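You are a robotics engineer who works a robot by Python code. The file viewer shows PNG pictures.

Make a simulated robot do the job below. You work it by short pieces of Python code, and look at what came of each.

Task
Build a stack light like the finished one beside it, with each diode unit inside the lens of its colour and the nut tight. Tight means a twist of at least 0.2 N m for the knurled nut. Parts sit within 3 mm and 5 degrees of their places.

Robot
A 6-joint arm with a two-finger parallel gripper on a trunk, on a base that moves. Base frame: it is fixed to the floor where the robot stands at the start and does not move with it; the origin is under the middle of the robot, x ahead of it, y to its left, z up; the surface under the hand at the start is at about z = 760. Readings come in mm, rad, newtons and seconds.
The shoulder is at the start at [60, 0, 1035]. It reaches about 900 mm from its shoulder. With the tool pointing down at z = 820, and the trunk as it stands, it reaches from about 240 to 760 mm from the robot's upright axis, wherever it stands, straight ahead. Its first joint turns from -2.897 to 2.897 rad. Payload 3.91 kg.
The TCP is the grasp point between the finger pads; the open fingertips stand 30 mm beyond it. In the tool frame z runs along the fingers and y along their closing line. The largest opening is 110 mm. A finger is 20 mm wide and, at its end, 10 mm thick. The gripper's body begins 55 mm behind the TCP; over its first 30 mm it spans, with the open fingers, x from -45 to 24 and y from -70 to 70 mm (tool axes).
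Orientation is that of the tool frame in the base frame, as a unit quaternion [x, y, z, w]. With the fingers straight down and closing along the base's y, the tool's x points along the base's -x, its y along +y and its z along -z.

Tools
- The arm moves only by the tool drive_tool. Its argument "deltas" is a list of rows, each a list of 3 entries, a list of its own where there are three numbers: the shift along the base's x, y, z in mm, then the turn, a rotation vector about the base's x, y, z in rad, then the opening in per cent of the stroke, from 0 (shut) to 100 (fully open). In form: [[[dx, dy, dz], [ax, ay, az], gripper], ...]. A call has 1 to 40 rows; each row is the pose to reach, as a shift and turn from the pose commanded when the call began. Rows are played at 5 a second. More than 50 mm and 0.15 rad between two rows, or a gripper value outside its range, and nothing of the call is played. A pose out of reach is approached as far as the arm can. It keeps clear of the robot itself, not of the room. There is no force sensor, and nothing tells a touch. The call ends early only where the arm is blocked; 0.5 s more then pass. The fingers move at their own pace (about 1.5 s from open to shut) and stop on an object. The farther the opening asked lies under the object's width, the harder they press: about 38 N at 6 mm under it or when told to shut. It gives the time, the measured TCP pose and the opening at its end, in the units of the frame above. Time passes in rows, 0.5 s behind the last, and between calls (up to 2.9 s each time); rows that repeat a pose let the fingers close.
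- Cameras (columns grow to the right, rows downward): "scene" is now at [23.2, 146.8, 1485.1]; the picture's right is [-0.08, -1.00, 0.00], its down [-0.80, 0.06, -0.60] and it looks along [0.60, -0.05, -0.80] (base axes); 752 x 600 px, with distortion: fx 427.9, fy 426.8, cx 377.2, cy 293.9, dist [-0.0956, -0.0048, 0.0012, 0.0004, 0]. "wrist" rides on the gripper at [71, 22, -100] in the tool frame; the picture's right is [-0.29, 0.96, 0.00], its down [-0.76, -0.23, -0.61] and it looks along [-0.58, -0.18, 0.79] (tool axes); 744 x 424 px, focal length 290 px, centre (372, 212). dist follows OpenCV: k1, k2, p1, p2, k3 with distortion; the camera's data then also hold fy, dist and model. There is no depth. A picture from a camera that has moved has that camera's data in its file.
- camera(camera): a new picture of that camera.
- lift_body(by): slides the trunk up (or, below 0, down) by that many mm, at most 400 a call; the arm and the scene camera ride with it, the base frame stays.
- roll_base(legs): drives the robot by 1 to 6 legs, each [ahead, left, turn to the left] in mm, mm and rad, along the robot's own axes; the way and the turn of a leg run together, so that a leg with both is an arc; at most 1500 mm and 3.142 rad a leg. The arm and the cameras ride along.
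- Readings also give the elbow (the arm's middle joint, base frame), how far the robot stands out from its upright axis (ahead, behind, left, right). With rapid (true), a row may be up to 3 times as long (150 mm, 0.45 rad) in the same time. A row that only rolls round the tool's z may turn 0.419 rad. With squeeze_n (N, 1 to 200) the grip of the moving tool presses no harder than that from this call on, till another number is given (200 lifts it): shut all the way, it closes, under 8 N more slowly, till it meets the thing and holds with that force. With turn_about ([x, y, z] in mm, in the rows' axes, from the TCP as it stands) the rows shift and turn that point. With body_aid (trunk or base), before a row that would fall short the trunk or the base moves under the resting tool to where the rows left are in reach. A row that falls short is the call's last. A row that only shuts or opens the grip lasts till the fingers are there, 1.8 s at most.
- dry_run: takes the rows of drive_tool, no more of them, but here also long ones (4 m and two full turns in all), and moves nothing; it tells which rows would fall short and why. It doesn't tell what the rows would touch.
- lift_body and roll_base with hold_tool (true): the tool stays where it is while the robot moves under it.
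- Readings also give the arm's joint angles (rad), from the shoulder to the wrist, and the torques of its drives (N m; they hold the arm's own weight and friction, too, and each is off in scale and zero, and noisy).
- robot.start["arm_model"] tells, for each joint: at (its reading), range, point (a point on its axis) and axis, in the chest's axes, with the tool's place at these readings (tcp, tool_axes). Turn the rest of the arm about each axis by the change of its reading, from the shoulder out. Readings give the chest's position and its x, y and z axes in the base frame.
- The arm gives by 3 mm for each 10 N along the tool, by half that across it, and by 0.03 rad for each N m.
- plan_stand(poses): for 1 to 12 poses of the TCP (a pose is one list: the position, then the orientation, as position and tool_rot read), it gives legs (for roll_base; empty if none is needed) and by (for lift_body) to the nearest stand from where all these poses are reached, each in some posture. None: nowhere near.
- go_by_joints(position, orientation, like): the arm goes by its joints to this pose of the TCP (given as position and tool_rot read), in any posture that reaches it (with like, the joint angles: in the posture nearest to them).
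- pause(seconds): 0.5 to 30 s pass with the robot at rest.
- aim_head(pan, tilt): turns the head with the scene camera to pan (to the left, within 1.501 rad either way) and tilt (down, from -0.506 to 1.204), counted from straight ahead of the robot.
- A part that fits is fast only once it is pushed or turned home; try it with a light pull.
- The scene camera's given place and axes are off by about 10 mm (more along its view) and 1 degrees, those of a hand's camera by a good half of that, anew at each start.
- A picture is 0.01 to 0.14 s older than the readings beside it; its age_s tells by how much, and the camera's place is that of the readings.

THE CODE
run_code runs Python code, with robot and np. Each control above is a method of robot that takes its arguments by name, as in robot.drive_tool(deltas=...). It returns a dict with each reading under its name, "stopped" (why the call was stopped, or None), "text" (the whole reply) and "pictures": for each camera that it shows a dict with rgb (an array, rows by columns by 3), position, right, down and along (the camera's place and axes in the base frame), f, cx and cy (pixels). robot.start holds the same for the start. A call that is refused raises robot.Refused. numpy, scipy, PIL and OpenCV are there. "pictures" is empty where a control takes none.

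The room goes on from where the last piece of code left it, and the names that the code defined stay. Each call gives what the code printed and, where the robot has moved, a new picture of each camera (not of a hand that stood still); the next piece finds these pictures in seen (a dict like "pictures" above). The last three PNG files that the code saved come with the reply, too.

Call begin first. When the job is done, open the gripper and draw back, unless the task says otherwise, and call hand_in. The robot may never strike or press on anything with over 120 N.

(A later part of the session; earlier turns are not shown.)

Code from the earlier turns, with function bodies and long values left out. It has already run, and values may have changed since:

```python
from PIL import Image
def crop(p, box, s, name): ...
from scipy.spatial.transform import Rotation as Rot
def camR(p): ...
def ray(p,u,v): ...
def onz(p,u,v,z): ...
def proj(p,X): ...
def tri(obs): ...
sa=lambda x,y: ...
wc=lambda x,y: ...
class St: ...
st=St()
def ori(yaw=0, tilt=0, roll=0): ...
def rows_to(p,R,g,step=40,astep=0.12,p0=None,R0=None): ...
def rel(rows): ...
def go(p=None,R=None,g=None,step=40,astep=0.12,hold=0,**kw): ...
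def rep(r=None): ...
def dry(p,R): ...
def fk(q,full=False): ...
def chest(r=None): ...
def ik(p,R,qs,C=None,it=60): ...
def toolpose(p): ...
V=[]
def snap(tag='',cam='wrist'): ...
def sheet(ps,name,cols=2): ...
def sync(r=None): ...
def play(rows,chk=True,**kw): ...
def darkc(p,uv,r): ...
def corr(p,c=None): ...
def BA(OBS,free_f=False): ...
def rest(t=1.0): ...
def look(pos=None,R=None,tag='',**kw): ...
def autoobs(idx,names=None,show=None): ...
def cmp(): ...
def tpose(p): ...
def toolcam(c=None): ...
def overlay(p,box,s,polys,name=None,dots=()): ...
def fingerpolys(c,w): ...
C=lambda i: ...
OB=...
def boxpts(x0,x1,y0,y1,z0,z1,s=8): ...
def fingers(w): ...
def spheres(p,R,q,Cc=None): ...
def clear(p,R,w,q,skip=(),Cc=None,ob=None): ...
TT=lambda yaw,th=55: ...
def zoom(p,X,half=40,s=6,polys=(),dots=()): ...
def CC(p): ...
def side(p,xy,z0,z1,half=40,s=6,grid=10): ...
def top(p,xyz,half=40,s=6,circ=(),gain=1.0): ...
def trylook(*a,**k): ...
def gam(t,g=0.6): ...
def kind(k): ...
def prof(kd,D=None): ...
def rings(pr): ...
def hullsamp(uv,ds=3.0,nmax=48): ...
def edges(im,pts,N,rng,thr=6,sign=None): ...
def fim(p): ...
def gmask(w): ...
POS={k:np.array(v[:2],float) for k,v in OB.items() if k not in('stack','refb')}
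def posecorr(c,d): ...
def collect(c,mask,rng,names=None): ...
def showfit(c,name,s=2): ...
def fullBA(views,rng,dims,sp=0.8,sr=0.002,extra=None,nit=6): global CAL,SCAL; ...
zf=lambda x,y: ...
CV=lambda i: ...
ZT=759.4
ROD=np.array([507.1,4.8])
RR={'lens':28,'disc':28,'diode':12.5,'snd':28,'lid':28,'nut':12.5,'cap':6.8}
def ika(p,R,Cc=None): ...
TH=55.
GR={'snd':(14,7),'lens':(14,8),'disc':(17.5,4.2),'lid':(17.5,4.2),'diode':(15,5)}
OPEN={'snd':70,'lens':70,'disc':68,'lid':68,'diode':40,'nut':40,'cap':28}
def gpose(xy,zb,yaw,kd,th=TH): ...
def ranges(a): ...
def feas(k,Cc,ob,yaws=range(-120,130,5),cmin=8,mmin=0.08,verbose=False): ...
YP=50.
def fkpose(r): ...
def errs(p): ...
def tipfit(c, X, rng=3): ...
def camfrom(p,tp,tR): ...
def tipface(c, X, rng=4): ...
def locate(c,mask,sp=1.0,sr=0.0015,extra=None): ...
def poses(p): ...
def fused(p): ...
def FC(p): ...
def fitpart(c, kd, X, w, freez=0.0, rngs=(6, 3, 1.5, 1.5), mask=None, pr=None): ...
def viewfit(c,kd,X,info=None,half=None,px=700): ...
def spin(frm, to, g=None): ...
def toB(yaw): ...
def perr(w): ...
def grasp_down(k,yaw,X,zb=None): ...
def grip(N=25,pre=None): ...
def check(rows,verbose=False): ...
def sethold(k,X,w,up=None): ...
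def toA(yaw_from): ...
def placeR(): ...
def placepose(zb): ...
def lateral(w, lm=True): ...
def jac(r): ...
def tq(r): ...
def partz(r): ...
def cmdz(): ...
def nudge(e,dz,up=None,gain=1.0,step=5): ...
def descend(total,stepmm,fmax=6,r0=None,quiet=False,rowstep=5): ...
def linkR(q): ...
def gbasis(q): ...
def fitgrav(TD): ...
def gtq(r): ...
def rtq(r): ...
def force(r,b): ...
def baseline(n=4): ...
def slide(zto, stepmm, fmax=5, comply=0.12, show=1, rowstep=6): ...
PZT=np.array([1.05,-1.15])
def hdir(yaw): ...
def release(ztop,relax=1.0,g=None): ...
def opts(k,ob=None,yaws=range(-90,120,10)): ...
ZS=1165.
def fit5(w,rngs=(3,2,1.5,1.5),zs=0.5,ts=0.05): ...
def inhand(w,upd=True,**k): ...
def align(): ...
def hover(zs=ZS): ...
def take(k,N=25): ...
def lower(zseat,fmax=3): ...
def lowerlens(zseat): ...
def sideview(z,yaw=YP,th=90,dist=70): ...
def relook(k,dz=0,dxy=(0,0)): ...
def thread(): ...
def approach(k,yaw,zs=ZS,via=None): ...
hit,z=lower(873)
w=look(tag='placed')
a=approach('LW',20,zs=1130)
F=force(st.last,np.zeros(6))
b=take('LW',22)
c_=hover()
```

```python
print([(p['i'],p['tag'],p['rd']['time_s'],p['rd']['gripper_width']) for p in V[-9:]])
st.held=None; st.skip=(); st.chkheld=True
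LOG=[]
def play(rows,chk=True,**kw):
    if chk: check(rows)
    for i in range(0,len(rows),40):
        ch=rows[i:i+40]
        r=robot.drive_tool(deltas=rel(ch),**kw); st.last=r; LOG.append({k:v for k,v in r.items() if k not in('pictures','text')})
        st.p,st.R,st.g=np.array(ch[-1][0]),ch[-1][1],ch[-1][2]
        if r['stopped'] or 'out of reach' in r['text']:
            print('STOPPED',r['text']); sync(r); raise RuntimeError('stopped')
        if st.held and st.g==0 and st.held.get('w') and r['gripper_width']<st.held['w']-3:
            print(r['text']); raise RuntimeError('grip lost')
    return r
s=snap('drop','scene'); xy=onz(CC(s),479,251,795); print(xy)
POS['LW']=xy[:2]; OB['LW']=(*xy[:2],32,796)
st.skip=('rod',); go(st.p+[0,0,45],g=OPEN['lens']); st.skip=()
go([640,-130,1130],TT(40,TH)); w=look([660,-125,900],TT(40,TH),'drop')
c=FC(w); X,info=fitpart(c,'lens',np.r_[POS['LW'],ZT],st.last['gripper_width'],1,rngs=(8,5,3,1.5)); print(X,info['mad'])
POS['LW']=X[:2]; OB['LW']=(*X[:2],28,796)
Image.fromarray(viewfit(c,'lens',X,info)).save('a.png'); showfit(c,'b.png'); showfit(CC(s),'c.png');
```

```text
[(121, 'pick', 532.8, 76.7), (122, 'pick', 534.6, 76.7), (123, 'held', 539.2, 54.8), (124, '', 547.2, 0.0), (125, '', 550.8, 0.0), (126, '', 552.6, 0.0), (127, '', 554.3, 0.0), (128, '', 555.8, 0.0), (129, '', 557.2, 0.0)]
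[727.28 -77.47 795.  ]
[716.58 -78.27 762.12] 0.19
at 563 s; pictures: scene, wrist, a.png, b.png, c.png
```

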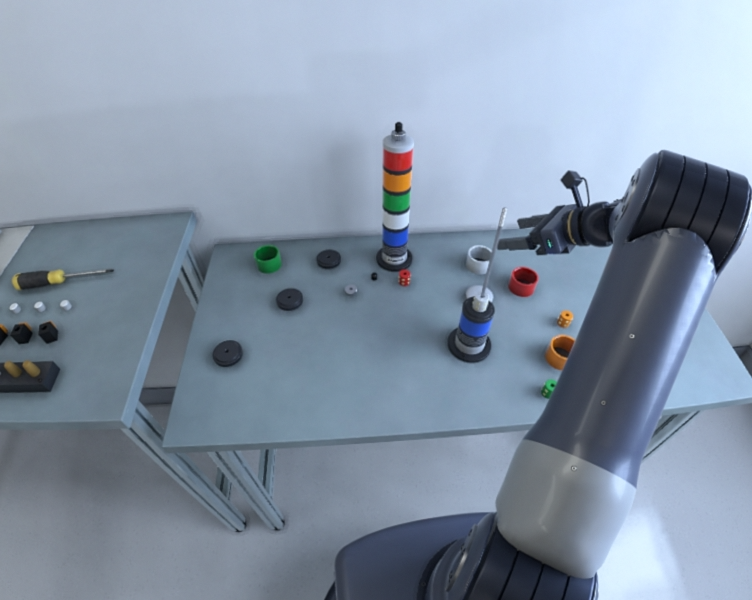

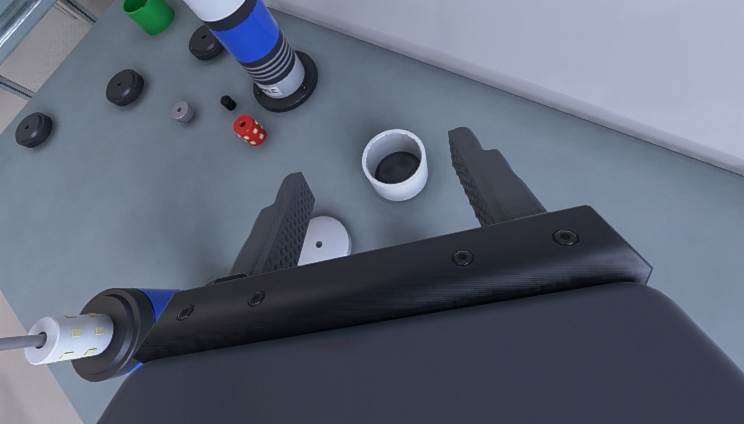

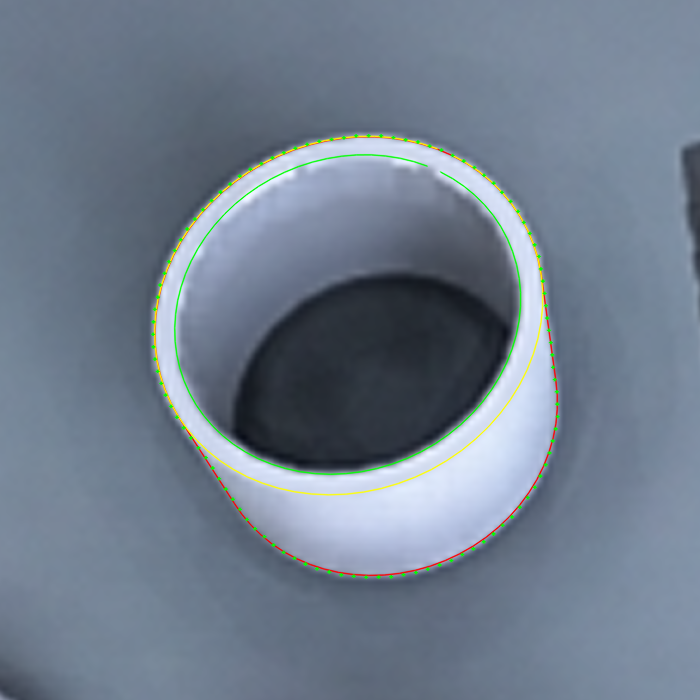

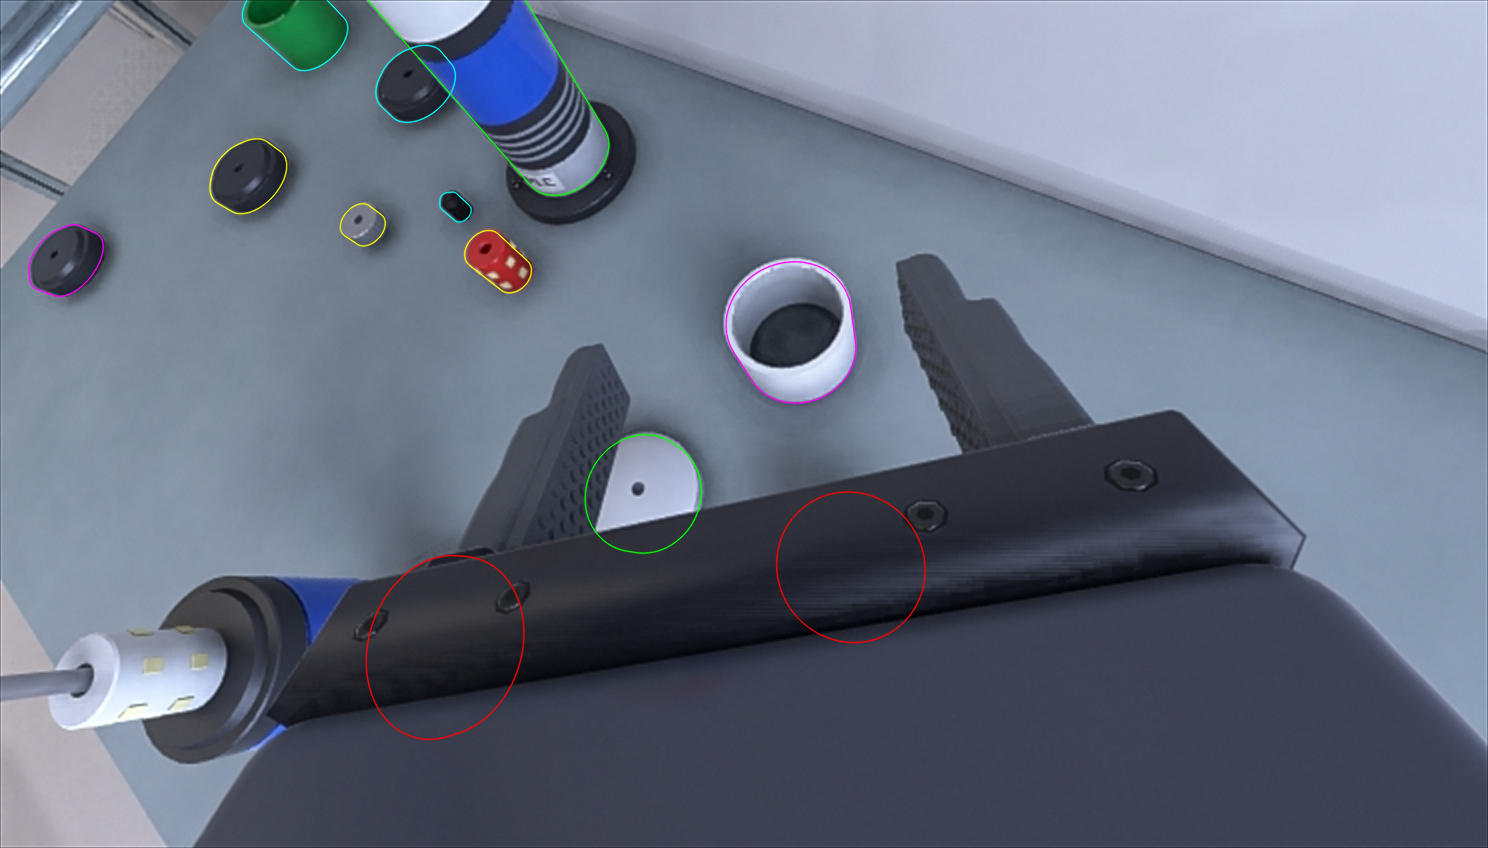

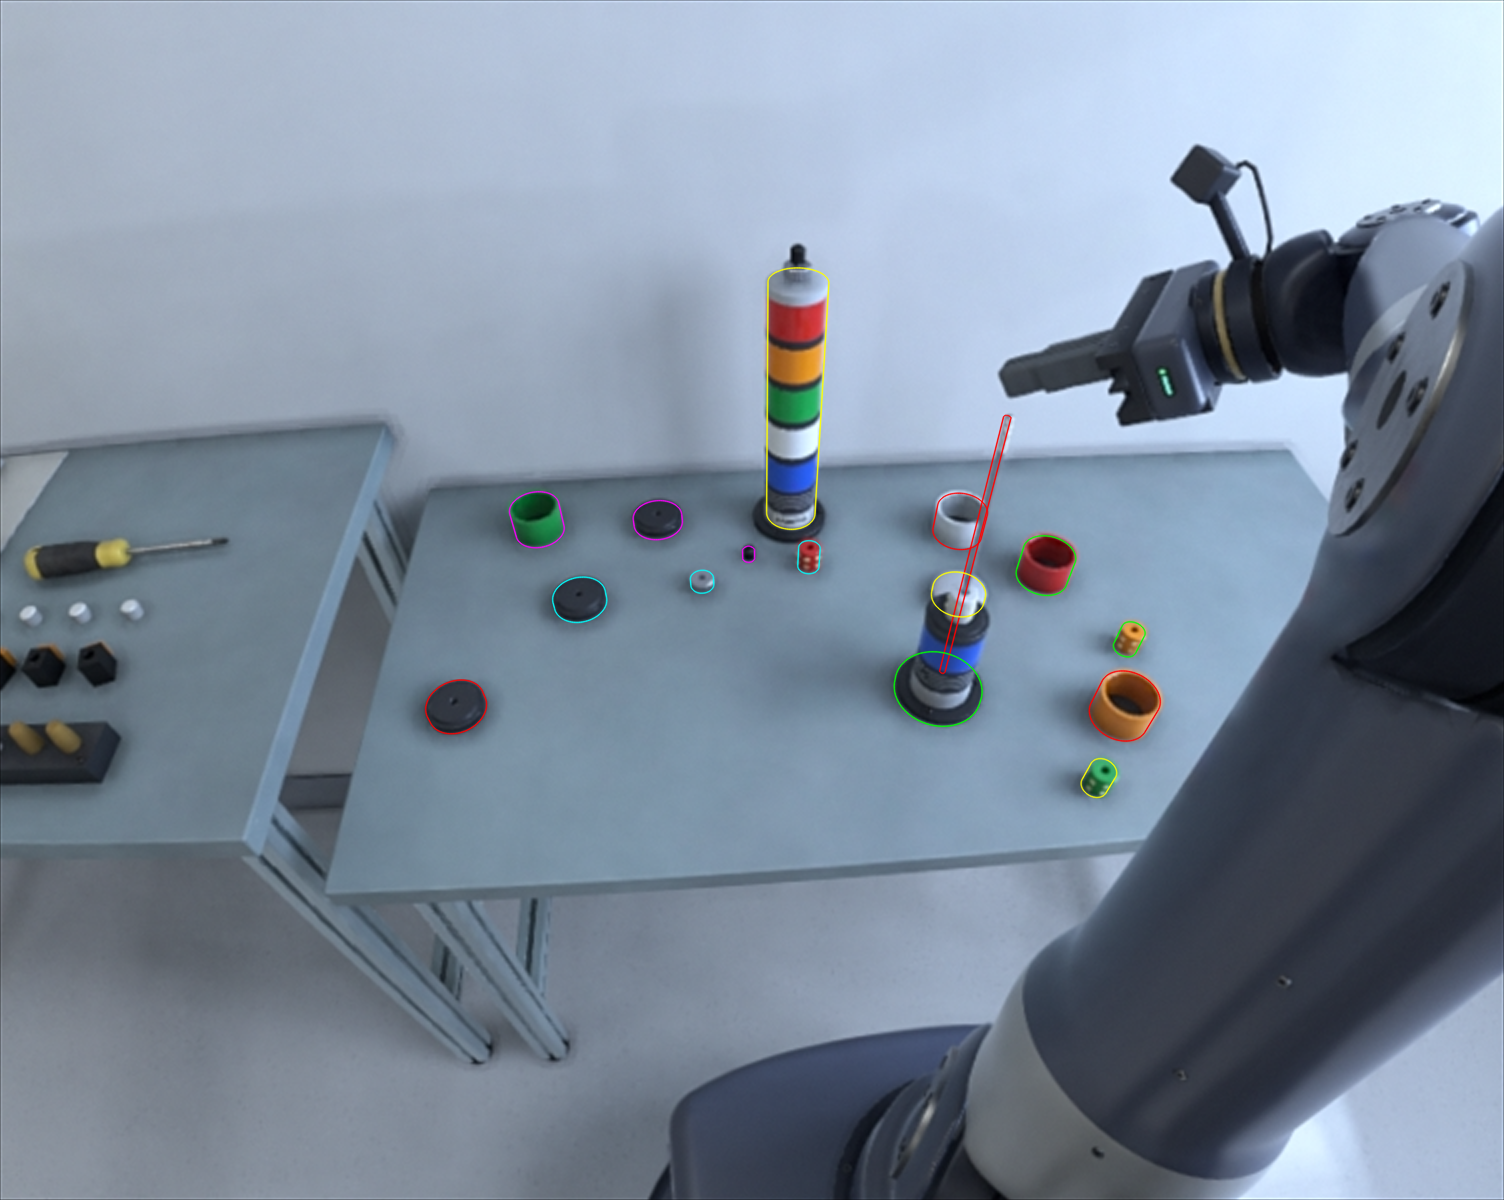

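```python
def gpose(xy,zb,yaw,kd,th=None):
    th=TH if th is None else th
    h,zc=GR[kd]; t=np.radians(th); d=hdir(yaw)[:2]
    return np.r_[np.array(xy)-h*d,zb+zc+30*np.cos(t)+10*np.sin(t)],TT(yaw,th)
def rows_to(p,R,g,step=40,astep=0.12,p0=None,R0=None):
    p0=st.p if p0 is None else p0; R0=st.R if R0 is None else R0
    if st.held: step=min(step,20); astep=min(astep,0.08)
    dp=np.array(p,float)-p0; rv=(R*R0.inv()).as_rotvec()
    n=max(1,int(np.ceil(max(np.linalg.norm(dp)/step,np.linalg.norm(rv)/astep))))
    v=np.ones(n)
    if st.held and n>=3: v=np.r_[.2,.45,.75,np.ones(max(0,n-2)),.75,.45,.2]   # ease in and out
    s=np.cumsum(v)/v.sum()
    return [(p0+dp*a,Rot.from_rotvec(rv*a)*R0,g) for a in s]
def take(k,N=35,lift=45):
    kd=kind(k); sethold(k,st.X,V[st.lw]); print(' hold',st.held['X'])
    wd=grip(N,2*RR[kd]+4); OB.pop(k); POS.pop(k); st.chkheld=False; print(' width',wd); st.held['w']=wd
    if abs(wd-2*RR[kd])>4: raise RuntimeError('odd width')
    w=look(st.p+[0,0,lift],step=8,tag='held'); img=inhand(w)
    if lift>30: st.skip=(); st.chkheld=True
    return img
TH=45.; GR['lens']=(9,7)
opts('LW',yaws=range(0,80,5))
p,R=gpose(ROD,870,YP,'lens'); q=[q for q,m in ika(p,R) if q[5]>0][0]; print(q,clear(p,R,55,q,('rod','stack'))[:3])
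```

```text
5 (6.4, 'LR', 'body') margin 0.42 q5..7 [1.37 0.35 1.42] [0.39 1.05 2.58]
10 (6.4, 'LR', 'body') margin 0.53 q5..7 [1.3  0.43 1.42] [0.46 1.11 2.47]
15 (6.4, 'LR', 'body') margin 0.62 q5..7 [1.23 0.51 1.41] [0.52 1.17 2.38]
20 (6.4, 'LR', 'body') margin 0.64 q5..7 [1.18 0.59 1.4 ] [0.57 1.24 2.3 ]
25 (6.4, 'LR', 'body') margin 0.57 q5..7 [1.12 0.67 1.38] [0.62 1.32 2.22]
30 (6.4, 'LR', 'body') margin 0.50 q5..7 [1.07 0.76 1.37] [0.66 1.4  2.16]
35 (6.4, 'LR', 'body') margin 0.41 q5..7 [1.02 0.84 1.35] [0.69 1.49 2.11]
40 (6.4, 'LR', 'body') margin 0.30 q5..7 [0.98 0.92 1.33] [0.72 1.58 2.07]
45 (6.4, 'LR', 'body') margin 0.16 q5..7 [0.94 1.01 1.31] [0.76 1.69 2.05]
[0.61 0.58 0.   1.77 0.99 1.   1.  ] [(11.7, 'rod', 'arm4'), (44.6, 'stack', 'body'), (108.5, 'base', 'fing')]
at 563 s; pictures: none, as the robot has not moved
```

```python
GR['lens']=(9,9); st.minclr=5.5
a=approach('LW',30,via=[[690,-95,900]]); F=force(st.last,np.zeros(6)); print(F); assert np.linalg.norm(F)<2.5
b=take('LW',35,lift=10)
p0=st.p.copy()
play([(p0+[0,0,z],st.R,0) for z in (20,40,20,0,0,20,40,20,0,0)]); w=look(); c_=inhand(w); print(st.last['gripper_width'])
sheet([a,b,c_],'a.png')
```

```text
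seen [717.7  -77.2  761.53] map [716.58 -78.27] 97 0.2
 dz 18 part [717.35 -77.85 762.19] 105 0.06 tcp-target [-0.12 -1.2  18.54] rot [0.09 5.66 1.77]
 dz 0 part [716.96 -77.74 761.05] 95 0.04 tcp-target [ 1.22 -0.08 -1.5 ] rot [-0.62 -1.36  1.76]
[-0.08 -0.07  0.08]
 hold [-18.51  -0.7   29.77]
 width 54.7
 fit5 X [-18.59   0.24  29.79] lean -0.3 deg shift [-0.01  0.95  0.1 ] n 98 mad 0.05
 fit5 X [-18.58   0.25  29.81] lean 0.0 deg shift [0.   0.   0.01] n 99 mad 0.05
54.7
at 577 s; pictures: scene, wrist, a.png
```

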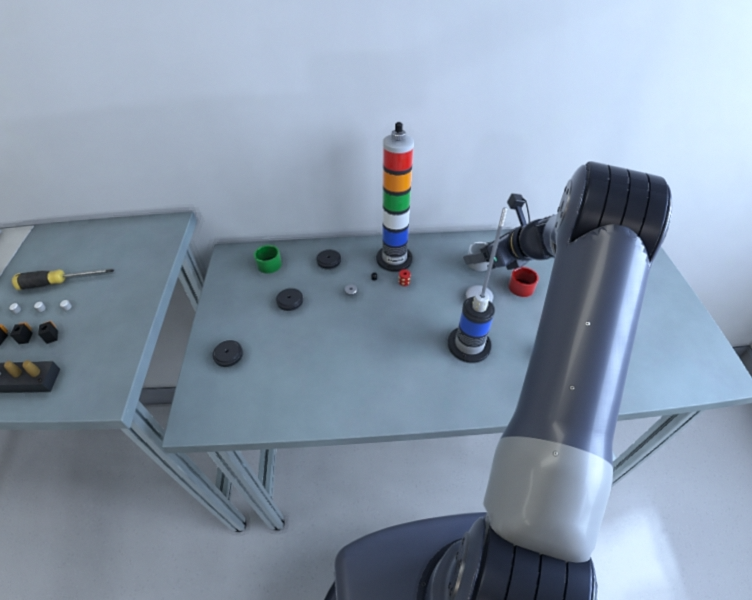

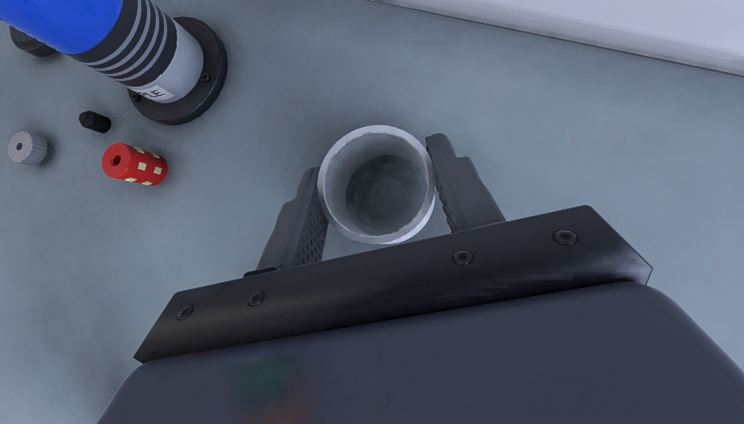

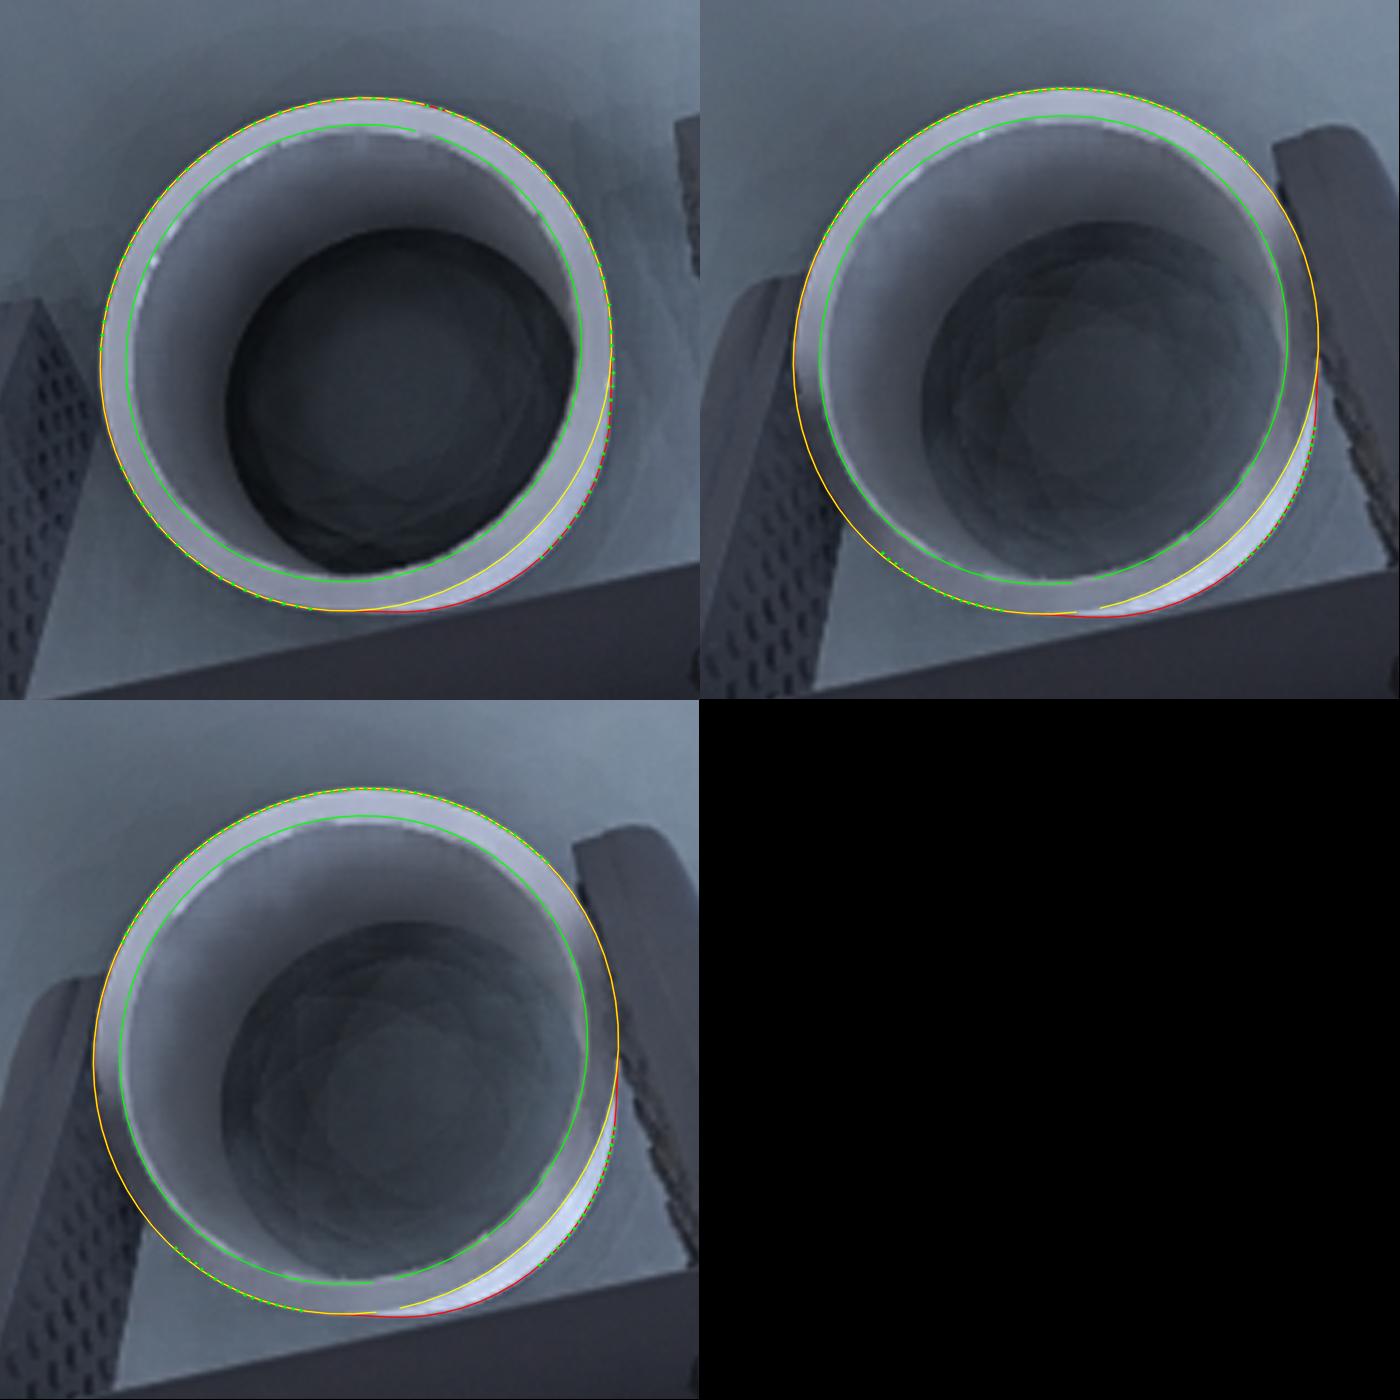

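```python
go(st.p+[0,0,50]); st.skip=(); st.chkheld=True; st.minclr=8
for pos in ([690,-95,930],[660,-110,1030],[620,-100,1150]):
    w=look(pos); inhand(w); print(st.last['gripper_width'])
c_=hover(zs=1150); Image.fromarray(c_).save('a.png')
```

```text
fit5 X [-18.62   0.25  29.84] lean 0.0 deg shift [-0.05  0.01  0.02] n 95 mad 0.06
54.7
 fit5 X [-18.65   0.24  29.79] lean -0.1 deg shift [ 0.01 -0.01 -0.03] n 98 mad 0.05
54.7
 fit5 X [-18.64   0.22  29.7 ] lean -0.1 deg shift [ 0.04 -0.02 -0.06] n 98 mad 0.08
54.7
 fit5 X [-18.79   0.2   29.68] lean -0.3 deg shift [-0.08 -0.03  0.06] n 91 mad 0.06
 fit5 X [-18.78   0.2   29.66] lean 0.0 deg shift [ 0.01  0.   -0.02] n 98 mad 0.08
 lateral [1.18 0.98] by source [[0.1, 1.0], [2.1, 0.3], [1.3, 1.2], [0.6, 1.1]] z 1098.5 tilt [-2.45  1.57]
 lateral [-0.28  0.08] by source [[0.4, -0.7], [-0.5, -0.5], [-0.1, 0.8], [-0.4, -0.3]] z 1092.9 tilt [-2.91  1.15]
 lateral [-0.65 -0.53] by source [[-1.7, 0.4], [-1.0, -1.4], [-0.2, -0.1], [-0.9, -0.5]] z 1086.5 tilt [-1.95  1.11]
 lateral [ 0.17 -0.35] by source [[0.5, -0.7], [-0.7, -0.6], [0.5, 0.3], [0.3, -0.9]] z 1085.5 tilt [-2.09  0.41]
at 603 s; pictures: scene, wrist, a.png
```

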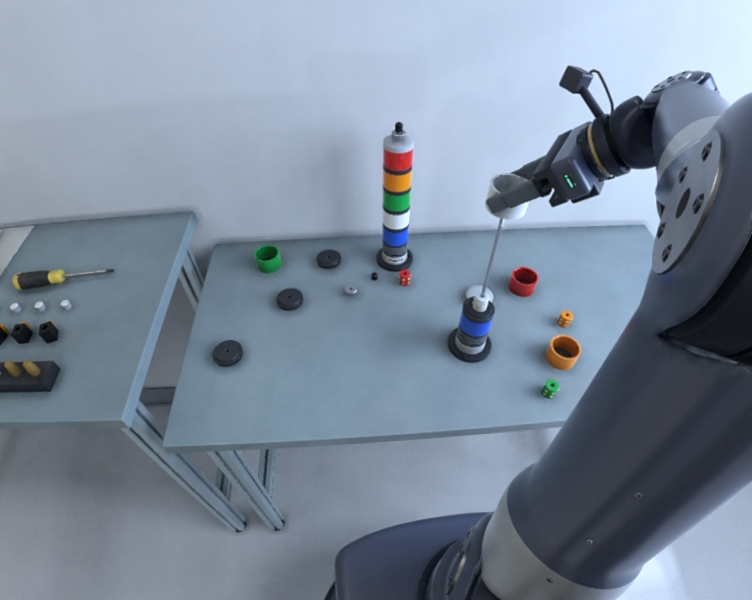

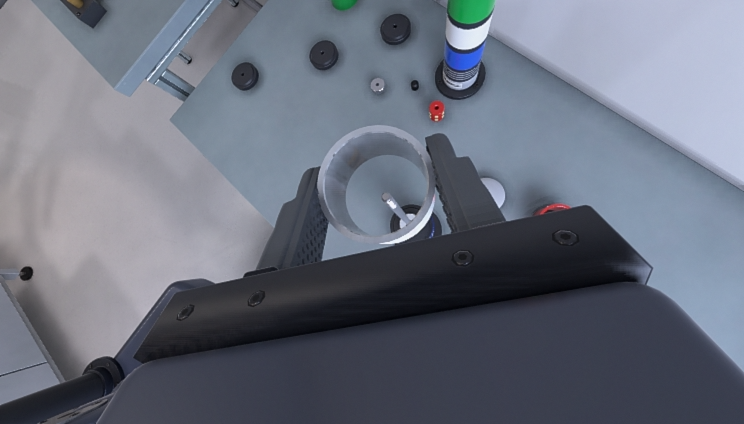

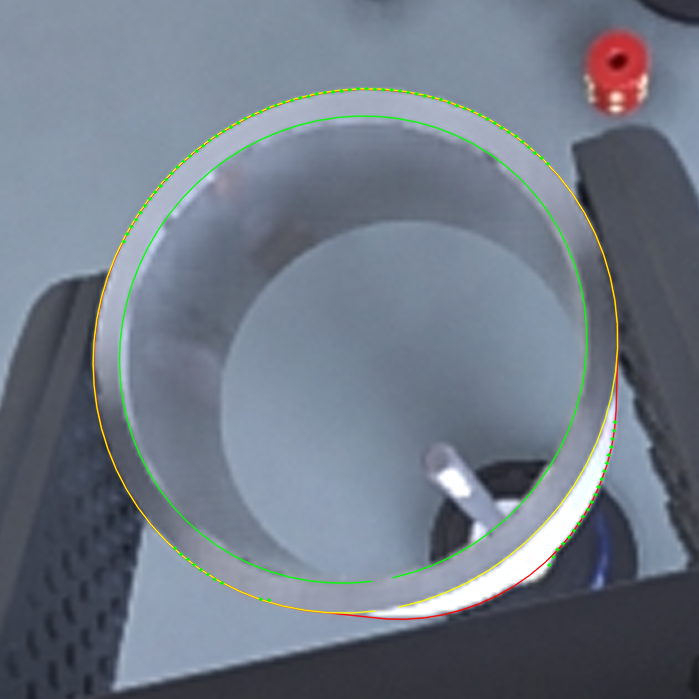

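```python
def lowerlens(zseat):
    st.skip=('rod','stack')
    if slide(zseat+45,15,fmax=5,show=5,rowstep=8): raise RuntimeError('caught')
    for zt in(zseat+22,zseat+12,zseat+6):
        w=look(); e=partz(st.last)[:2]-ROD-PZT; up=fused(w)[1].apply(st.held['up']); print('  off',e,up[:2]*1000)
        nudge(e,zt-cmdz()[2],up,0.55)
    hit=slide(zseat-5,1.0,fmax=5,show=2); w=look(); tp,tR=fused(w); z=np.mean([partz(st.last)[2],(tp+tR.apply(st.held['X']))[2]])
    print(' contact',hit,'z %.1f expected %.1f'%(z,zseat)); return hit,z
st.minclr=6
hit,z=lowerlens(871); a=inhand(V[-1],upd=False); assert hit and abs(z-871)<1.6
release(906,relax=1.5); st.minclr=8; TH=55.; GR['lens']=(10,6)
go(st.p+[0,0,20]-hdir(YP)*10,TT(YP,TH)); w2=sideview(905,th=88,dist=75)
sheet([a,side(w2,ROD,815,920,45,6.6)],'a.png'); go(st.p+[0,0,60],TT(YP,TH)); opts('disc4',yaws=range(30,110,10))
```

```text
cmd 1010.4 z 1010.6 xy [ 2.66 -0.55] F [-0.2  -0.43  0.42]
  cmd 935.4 z 934.4 xy [ 1.64 -1.29] F [ 0.27 -0.52 -0.41]
  off [0.85 0.74] [-2.03  0.83]
  off [ 0.36 -0.25] [-2.    0.61]
  off [0.68 0.14] [ 6.56 -0.28]
  cmd 875.0 z 874.6 xy [ 0.43 -0.39] F [-0.01 -0.25 -0.32]
  cmd 873.0 z 873.0 xy [ 0.16 -0.47] F [0.43 0.42 0.17]
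  cmd 871.0 z 871.5 xy [ 0.99 -0.92] F [0.34 0.05 5.51]
 contact True z 871.5 expected 871.0
 fit5 X [-18.54   0.26  29.94] lean 0.8 deg shift [0.05 0.06 0.09] n 89 mad 0.07
50 (25.3, 'table', 'body') margin 0.24 q5..7 [2.62 0.54 0.27] [0.45 0.63 2.58]
60 (25.3, 'table', 'body') margin 0.63 q5..7 [2.23 0.59 0.47] [0.68 0.77 2.27]
70 (25.3, 'table', 'body') margin 0.95 q5..7 [1.9  0.67 0.63] [0.81 0.94 2.05]
80 (25.3, 'table', 'body') margin 0.89 q5..7 [1.62 0.77 0.76] [0.88 1.12 1.91]
90 (25.3, 'table', 'body') margin 0.70 q5..7 [1.4  0.9  0.84] [0.92 1.3  1.8 ]
100 (25.3, 'table', 'body') margin 0.52 q5..7 [1.22 1.04 0.89] [0.95 1.48 1.72]
at 634 s; pictures: scene, wrist, a.png
```

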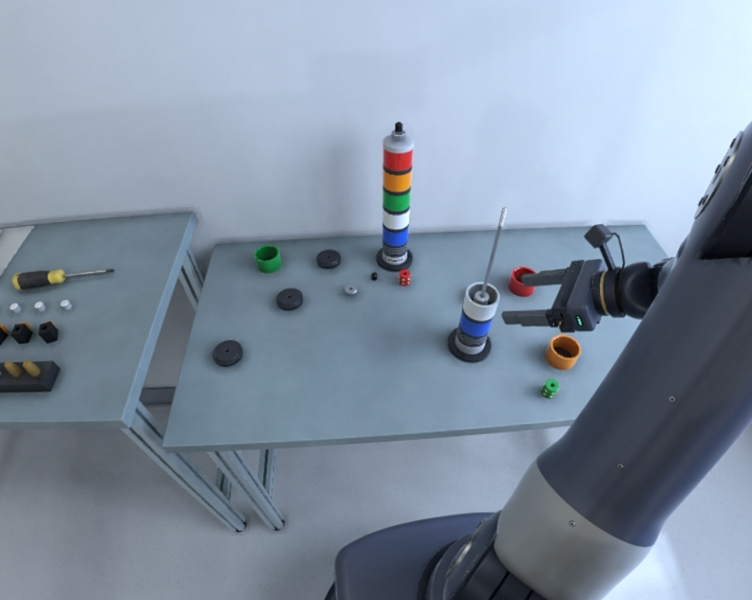

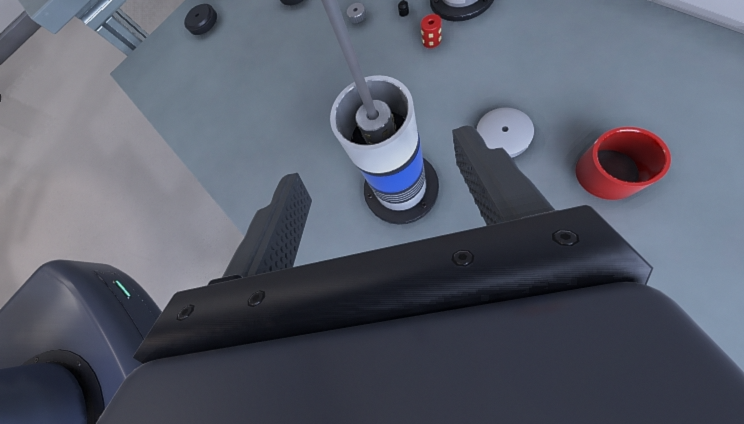

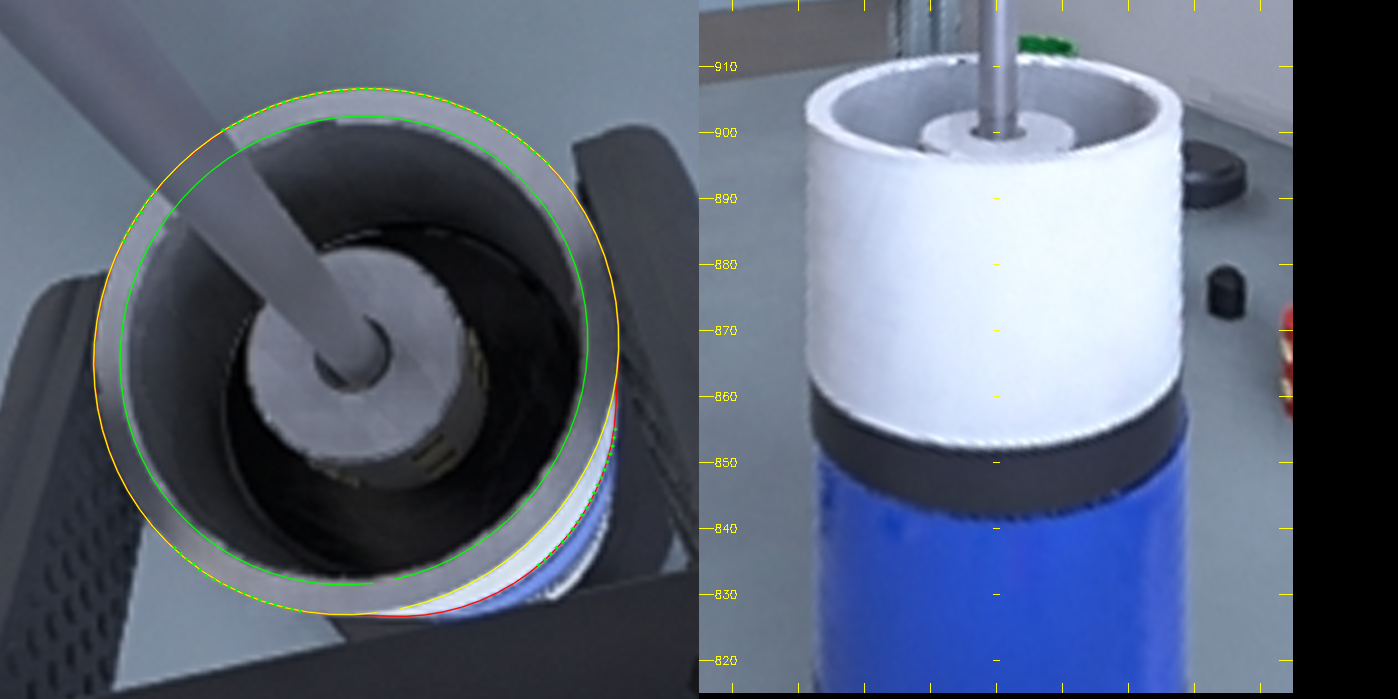

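```python
GR['disc']=(16.3,5.0); GR['lid']=(16.3,5.0)
def corner():
    tp,tR=fused(V[st.lw]); return (tp+tR.apply([-10,0,30]))[2]-st.X[2]
def pick(k,yaw,N=35,**kw):
    a=approach(k,yaw,**kw); F=force(st.last,np.zeros(6)); assert np.linalg.norm(F)<2.5,F
    if kind(k) in('disc','lid'):
        print(' corner',corner())
        if abs(corner()-4.0)>0.8: relook(k,4.0-corner())
    b=take(k,N,lift=10); p0=st.p.copy()
    play([(p0+[0,0,z],st.R,0) for z in (10,25,10,0,10,25,40,45)]); w=look(); inhand(w); st.skip=(); st.chkheld=True
    return [a,b]
T=pick('disc4',70); T.append(hover(zs=1150)); sheet(T,'a.png')
```

```text
seen [545.44 463.12 760.35] map [545.25 463.16] 82 0.2
 dz 18 part [545.04 462.83 760.8 ] 99 0.18 tcp-target [-0.83  0.93 19.53] rot [ 0.81 -1.1   2.49]
 dz 0 part [545.33 462.41 760.26] 119 0.21 tcp-target [-1.39 -0.14  0.4 ] rot [-0.96 -2.1   2.64]
 corner 4.534456234014556
 hold [-14.83   1.24  31.02]
 width 54.6
 fit5 X [-14.83   0.16  31.28] lean -0.2 deg shift [ 0.01 -1.08  0.28] n 129 mad 0.11
 fit5 X [-14.95   0.1   31.52] lean -0.2 deg shift [-0.1  -0.06  0.27] n 149 mad 0.06
 fit5 X [-15.04   0.09  31.71] lean 0.2 deg shift [-0.1  -0.01  0.16] n 149 mad 0.04
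 fit5 X [-15.07   0.09  31.8 ] lean 0.1 deg shift [-0.05 -0.01  0.07] n 150 mad 0.05
 lateral [0.32 0.55] by source [[-0.8, 3.0], [-0.7, 0.0], [1.6, 0.5], [-0.4, 0.8]] z 1098.8 tilt [-4.18 -0.51]
 lateral [0.67 0.58] by source [[0.7, 1.1], [-0.3, 0.5], [1.7, 0.4], [0.1, 0.8]] z 1091.9 tilt [-3.51  0.03]
 lateral [ 0.45 -0.17] by source [[-0.2, -0.1], [-0.4, -0.6], [1.7, 0.2], [-0.4, -0.3]] z 1087.8 tilt [-3.87  0.99]
at 674 s; pictures: scene, wrist, a.png
```

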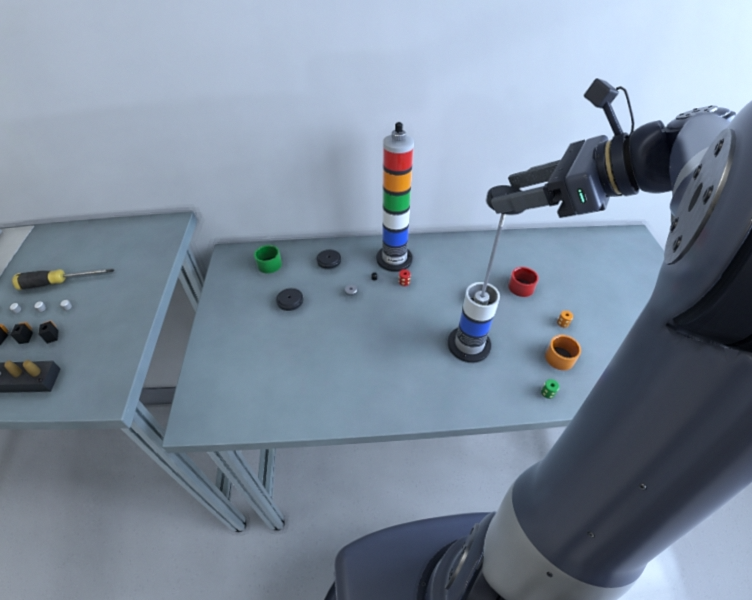

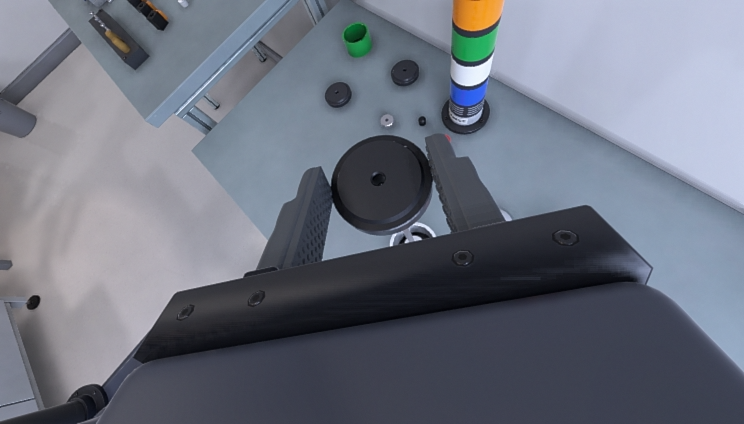

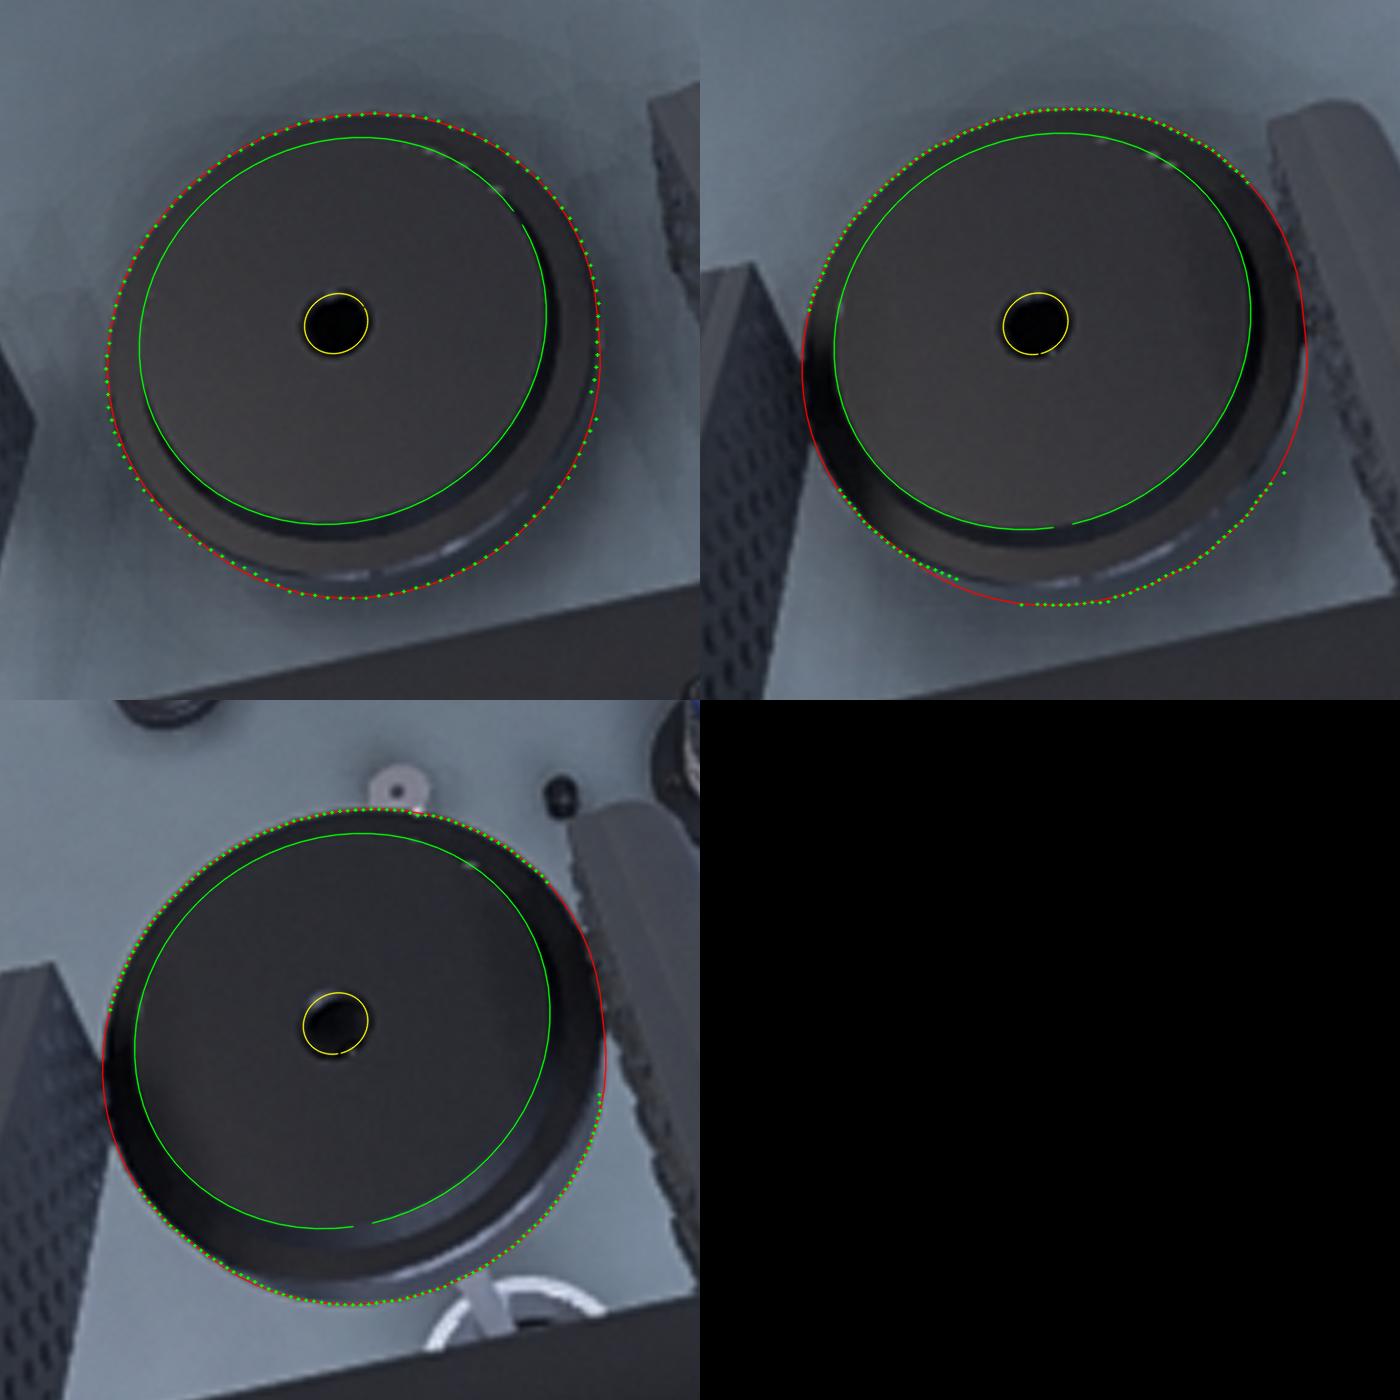

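```python
thread(); hit,z=lower(902.6,fmax=5); assert hit and abs(z-902.6)<1.8
release(919,relax=2); go(st.p+[0,0,20]); w2=sideview(925,th=88,dist=75)
Image.fromarray(side(w2,ROD,835,940,45,6.6)).save('a.png')
go(st.p+[0,0,60],TT(YP,TH)); opts('dG',yaws=range(-20,110,10))
```

```text
cmd 1083.1 z 1082.9 xy [1.16 0.21] F [ 0.66  0.7  -0.67]
  cmd 1079.1 z 1080.0 xy [ 2.15 -0.31] F [-0.49  0.04  0.5 ]
  cmd 1075.1 z 1075.4 xy [ 1.29 -0.53] F [ 0.8   0.73 -0.28]
  cmd 1060.0 z 1060.3 xy [ 2.36 -0.72] F [-0.12  0.13 -0.13]
  cmd 1000.0 z 1001.2 xy [ 1.65 -0.9 ] F [-3.87  0.83  0.62]
  cmd 940.0 z 941.0 xy [ 1.45 -1.62] F [-0.74  1.73  0.36]
  cmd 907.6 z 906.7 xy [ 1.65 -1.01] F [ 0.43  0.83 -0.52]
  cmd 904.6 z 904.8 xy [ 1.23 -1.32] F [-0.11  0.42  0.45]
  cmd 901.6 z 902.3 xy [ 1.19 -0.56] F [ 1.34 -0.18  4.47]
  cmd 900.6 z 902.1 xy [ 1.12 -0.46] F [1.7  0.05 5.29]
 contact True z 902.2 expected 902.6
-20 (25.1, 'table', 'body') margin 0.22 q5..7 [ 2.64  1.05 -0.06] [0.63 0.8  2.35]
-10 (25.1, 'table', 'body') margin 0.31 q5..7 [ 2.33  0.98 -0.03] [0.82 0.98 2.04]
0 (25.1, 'table', 'body') margin 0.39 q5..7 [2.03 0.94 0.05] [0.91 1.16 1.83]
10 (23.8, 'LO', 'fing') margin 0.48 q5..7 [1.74 0.93 0.16] [0.95 1.32 1.68]
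20 (21.6, 'LO', 'fing') margin 0.53 q5..7 [1.49 0.96 0.27] [0.96 1.47 1.56]
30 (21.2, 'LO', 'fing') margin 0.39 q5..7 [1.27 1.02 0.36] [0.95 1.61 1.46]
40 (19.5, 'LO', 'fing') margin 0.26 q5..7 [1.09 1.1  0.42] [0.93 1.74 1.37]
50 (17.6, 'LO', 'fing') margin 0.14 q5..7 [0.95 1.19 0.45] [0.91 1.87 1.28]
at 710 s; pictures: scene, wrist, a.png
```

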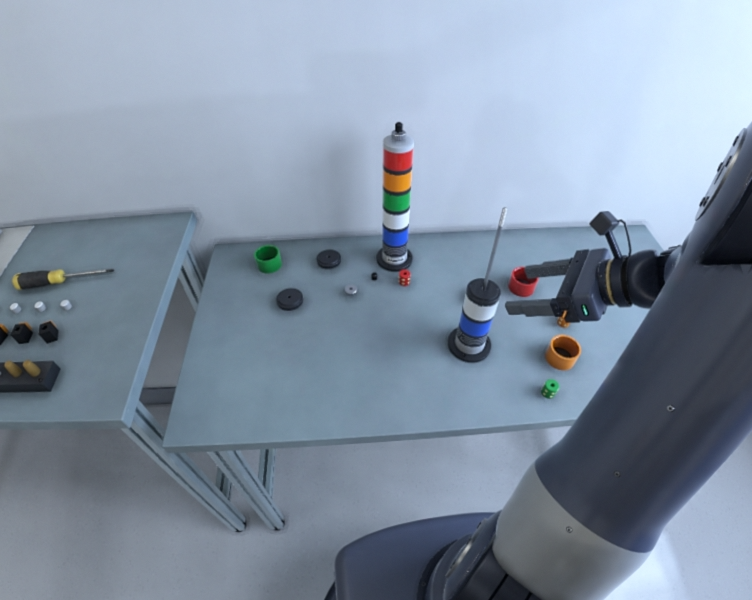

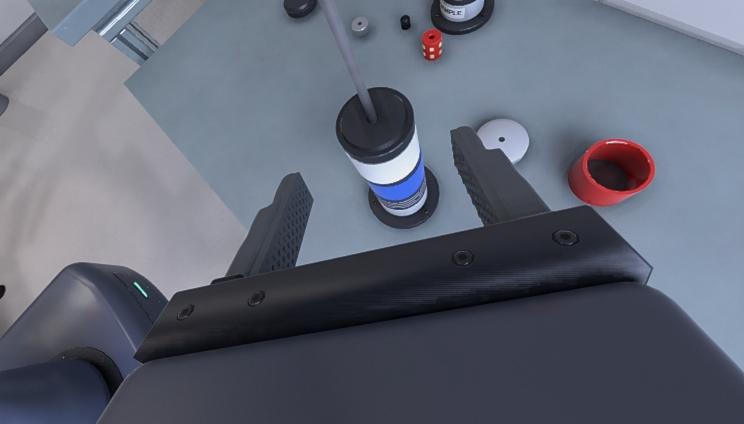

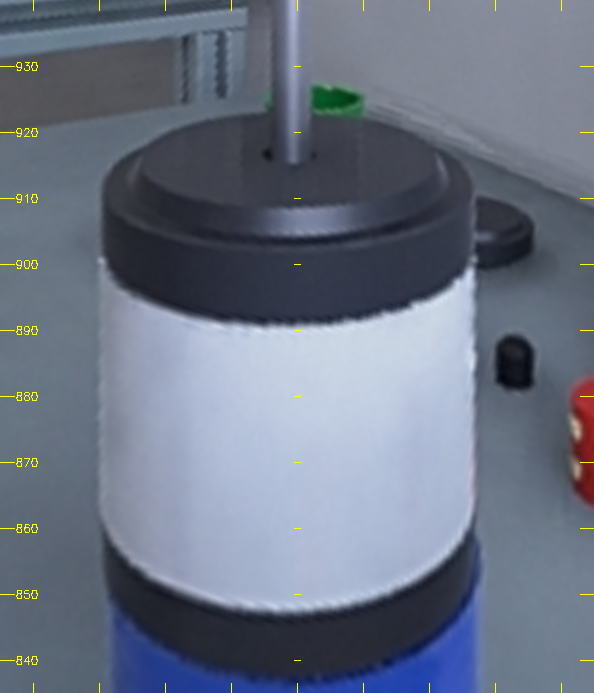

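```python
GR['diode']=(13,5)
T=pick('dG',20,N=30,zs=1000); T.append(hover(zs=1150)); sheet(T,'a.png')
```

```text
seen [ 385.22 -107.46  759.53] map [ 384.04 -106.26] 49 0.11
 dz 18 part [ 384.5  -107.43  760.19] 77 0.23 tcp-target [ 0.03  0.82 16.61] rot [-3.54 -0.91  3.52]
 dz 0 part [ 384.78 -107.11  760.48] 82 0.19 tcp-target [0.83 0.   0.17] rot [ 4.6  -2.87 -5.18]
 hold [-17.27  -0.24  26.85]
 width 22.6
 fit5 X [-17.39   0.24  26.71] lean 0.0 deg shift [-0.13  0.49 -0.15] n 52 mad 0.07
 fit5 X [-17.43   0.24  26.72] lean -0.0 deg shift [-0.03 -0.01  0.02] n 51 mad 0.06
 fit5 X [-17.41   0.33  26.82] lean 0.3 deg shift [-0.02  0.1   0.04] n 52 mad 0.04
 fit5 X [-17.4    0.32  26.92] lean 0.1 deg shift [-0.01 -0.01  0.09] n 53 mad 0.10
 lateral [0.73 1.54] by source [[-0.9, 1.9], [0.3, 1.3], [1.5, 1.8], [0.3, 1.4]] z 1098.8 tilt [-3.29 -1.87]
 lateral [0.07 1.89] by source [[-0.2, 2.3], [-0.1, 2.3], [0.7, 2.1], [-0.4, 1.5]] z 1092.0 tilt [-2.92  7.29]
 lateral [-0.35  0.25] by source [[0.4, 1.4], [-0.1, 1.1], [0.2, 0.2], [-1.0, -0.1]] z 1087.1 tilt [-4.6 -1. ]
at 743 s; pictures: scene, wrist, a.png
```

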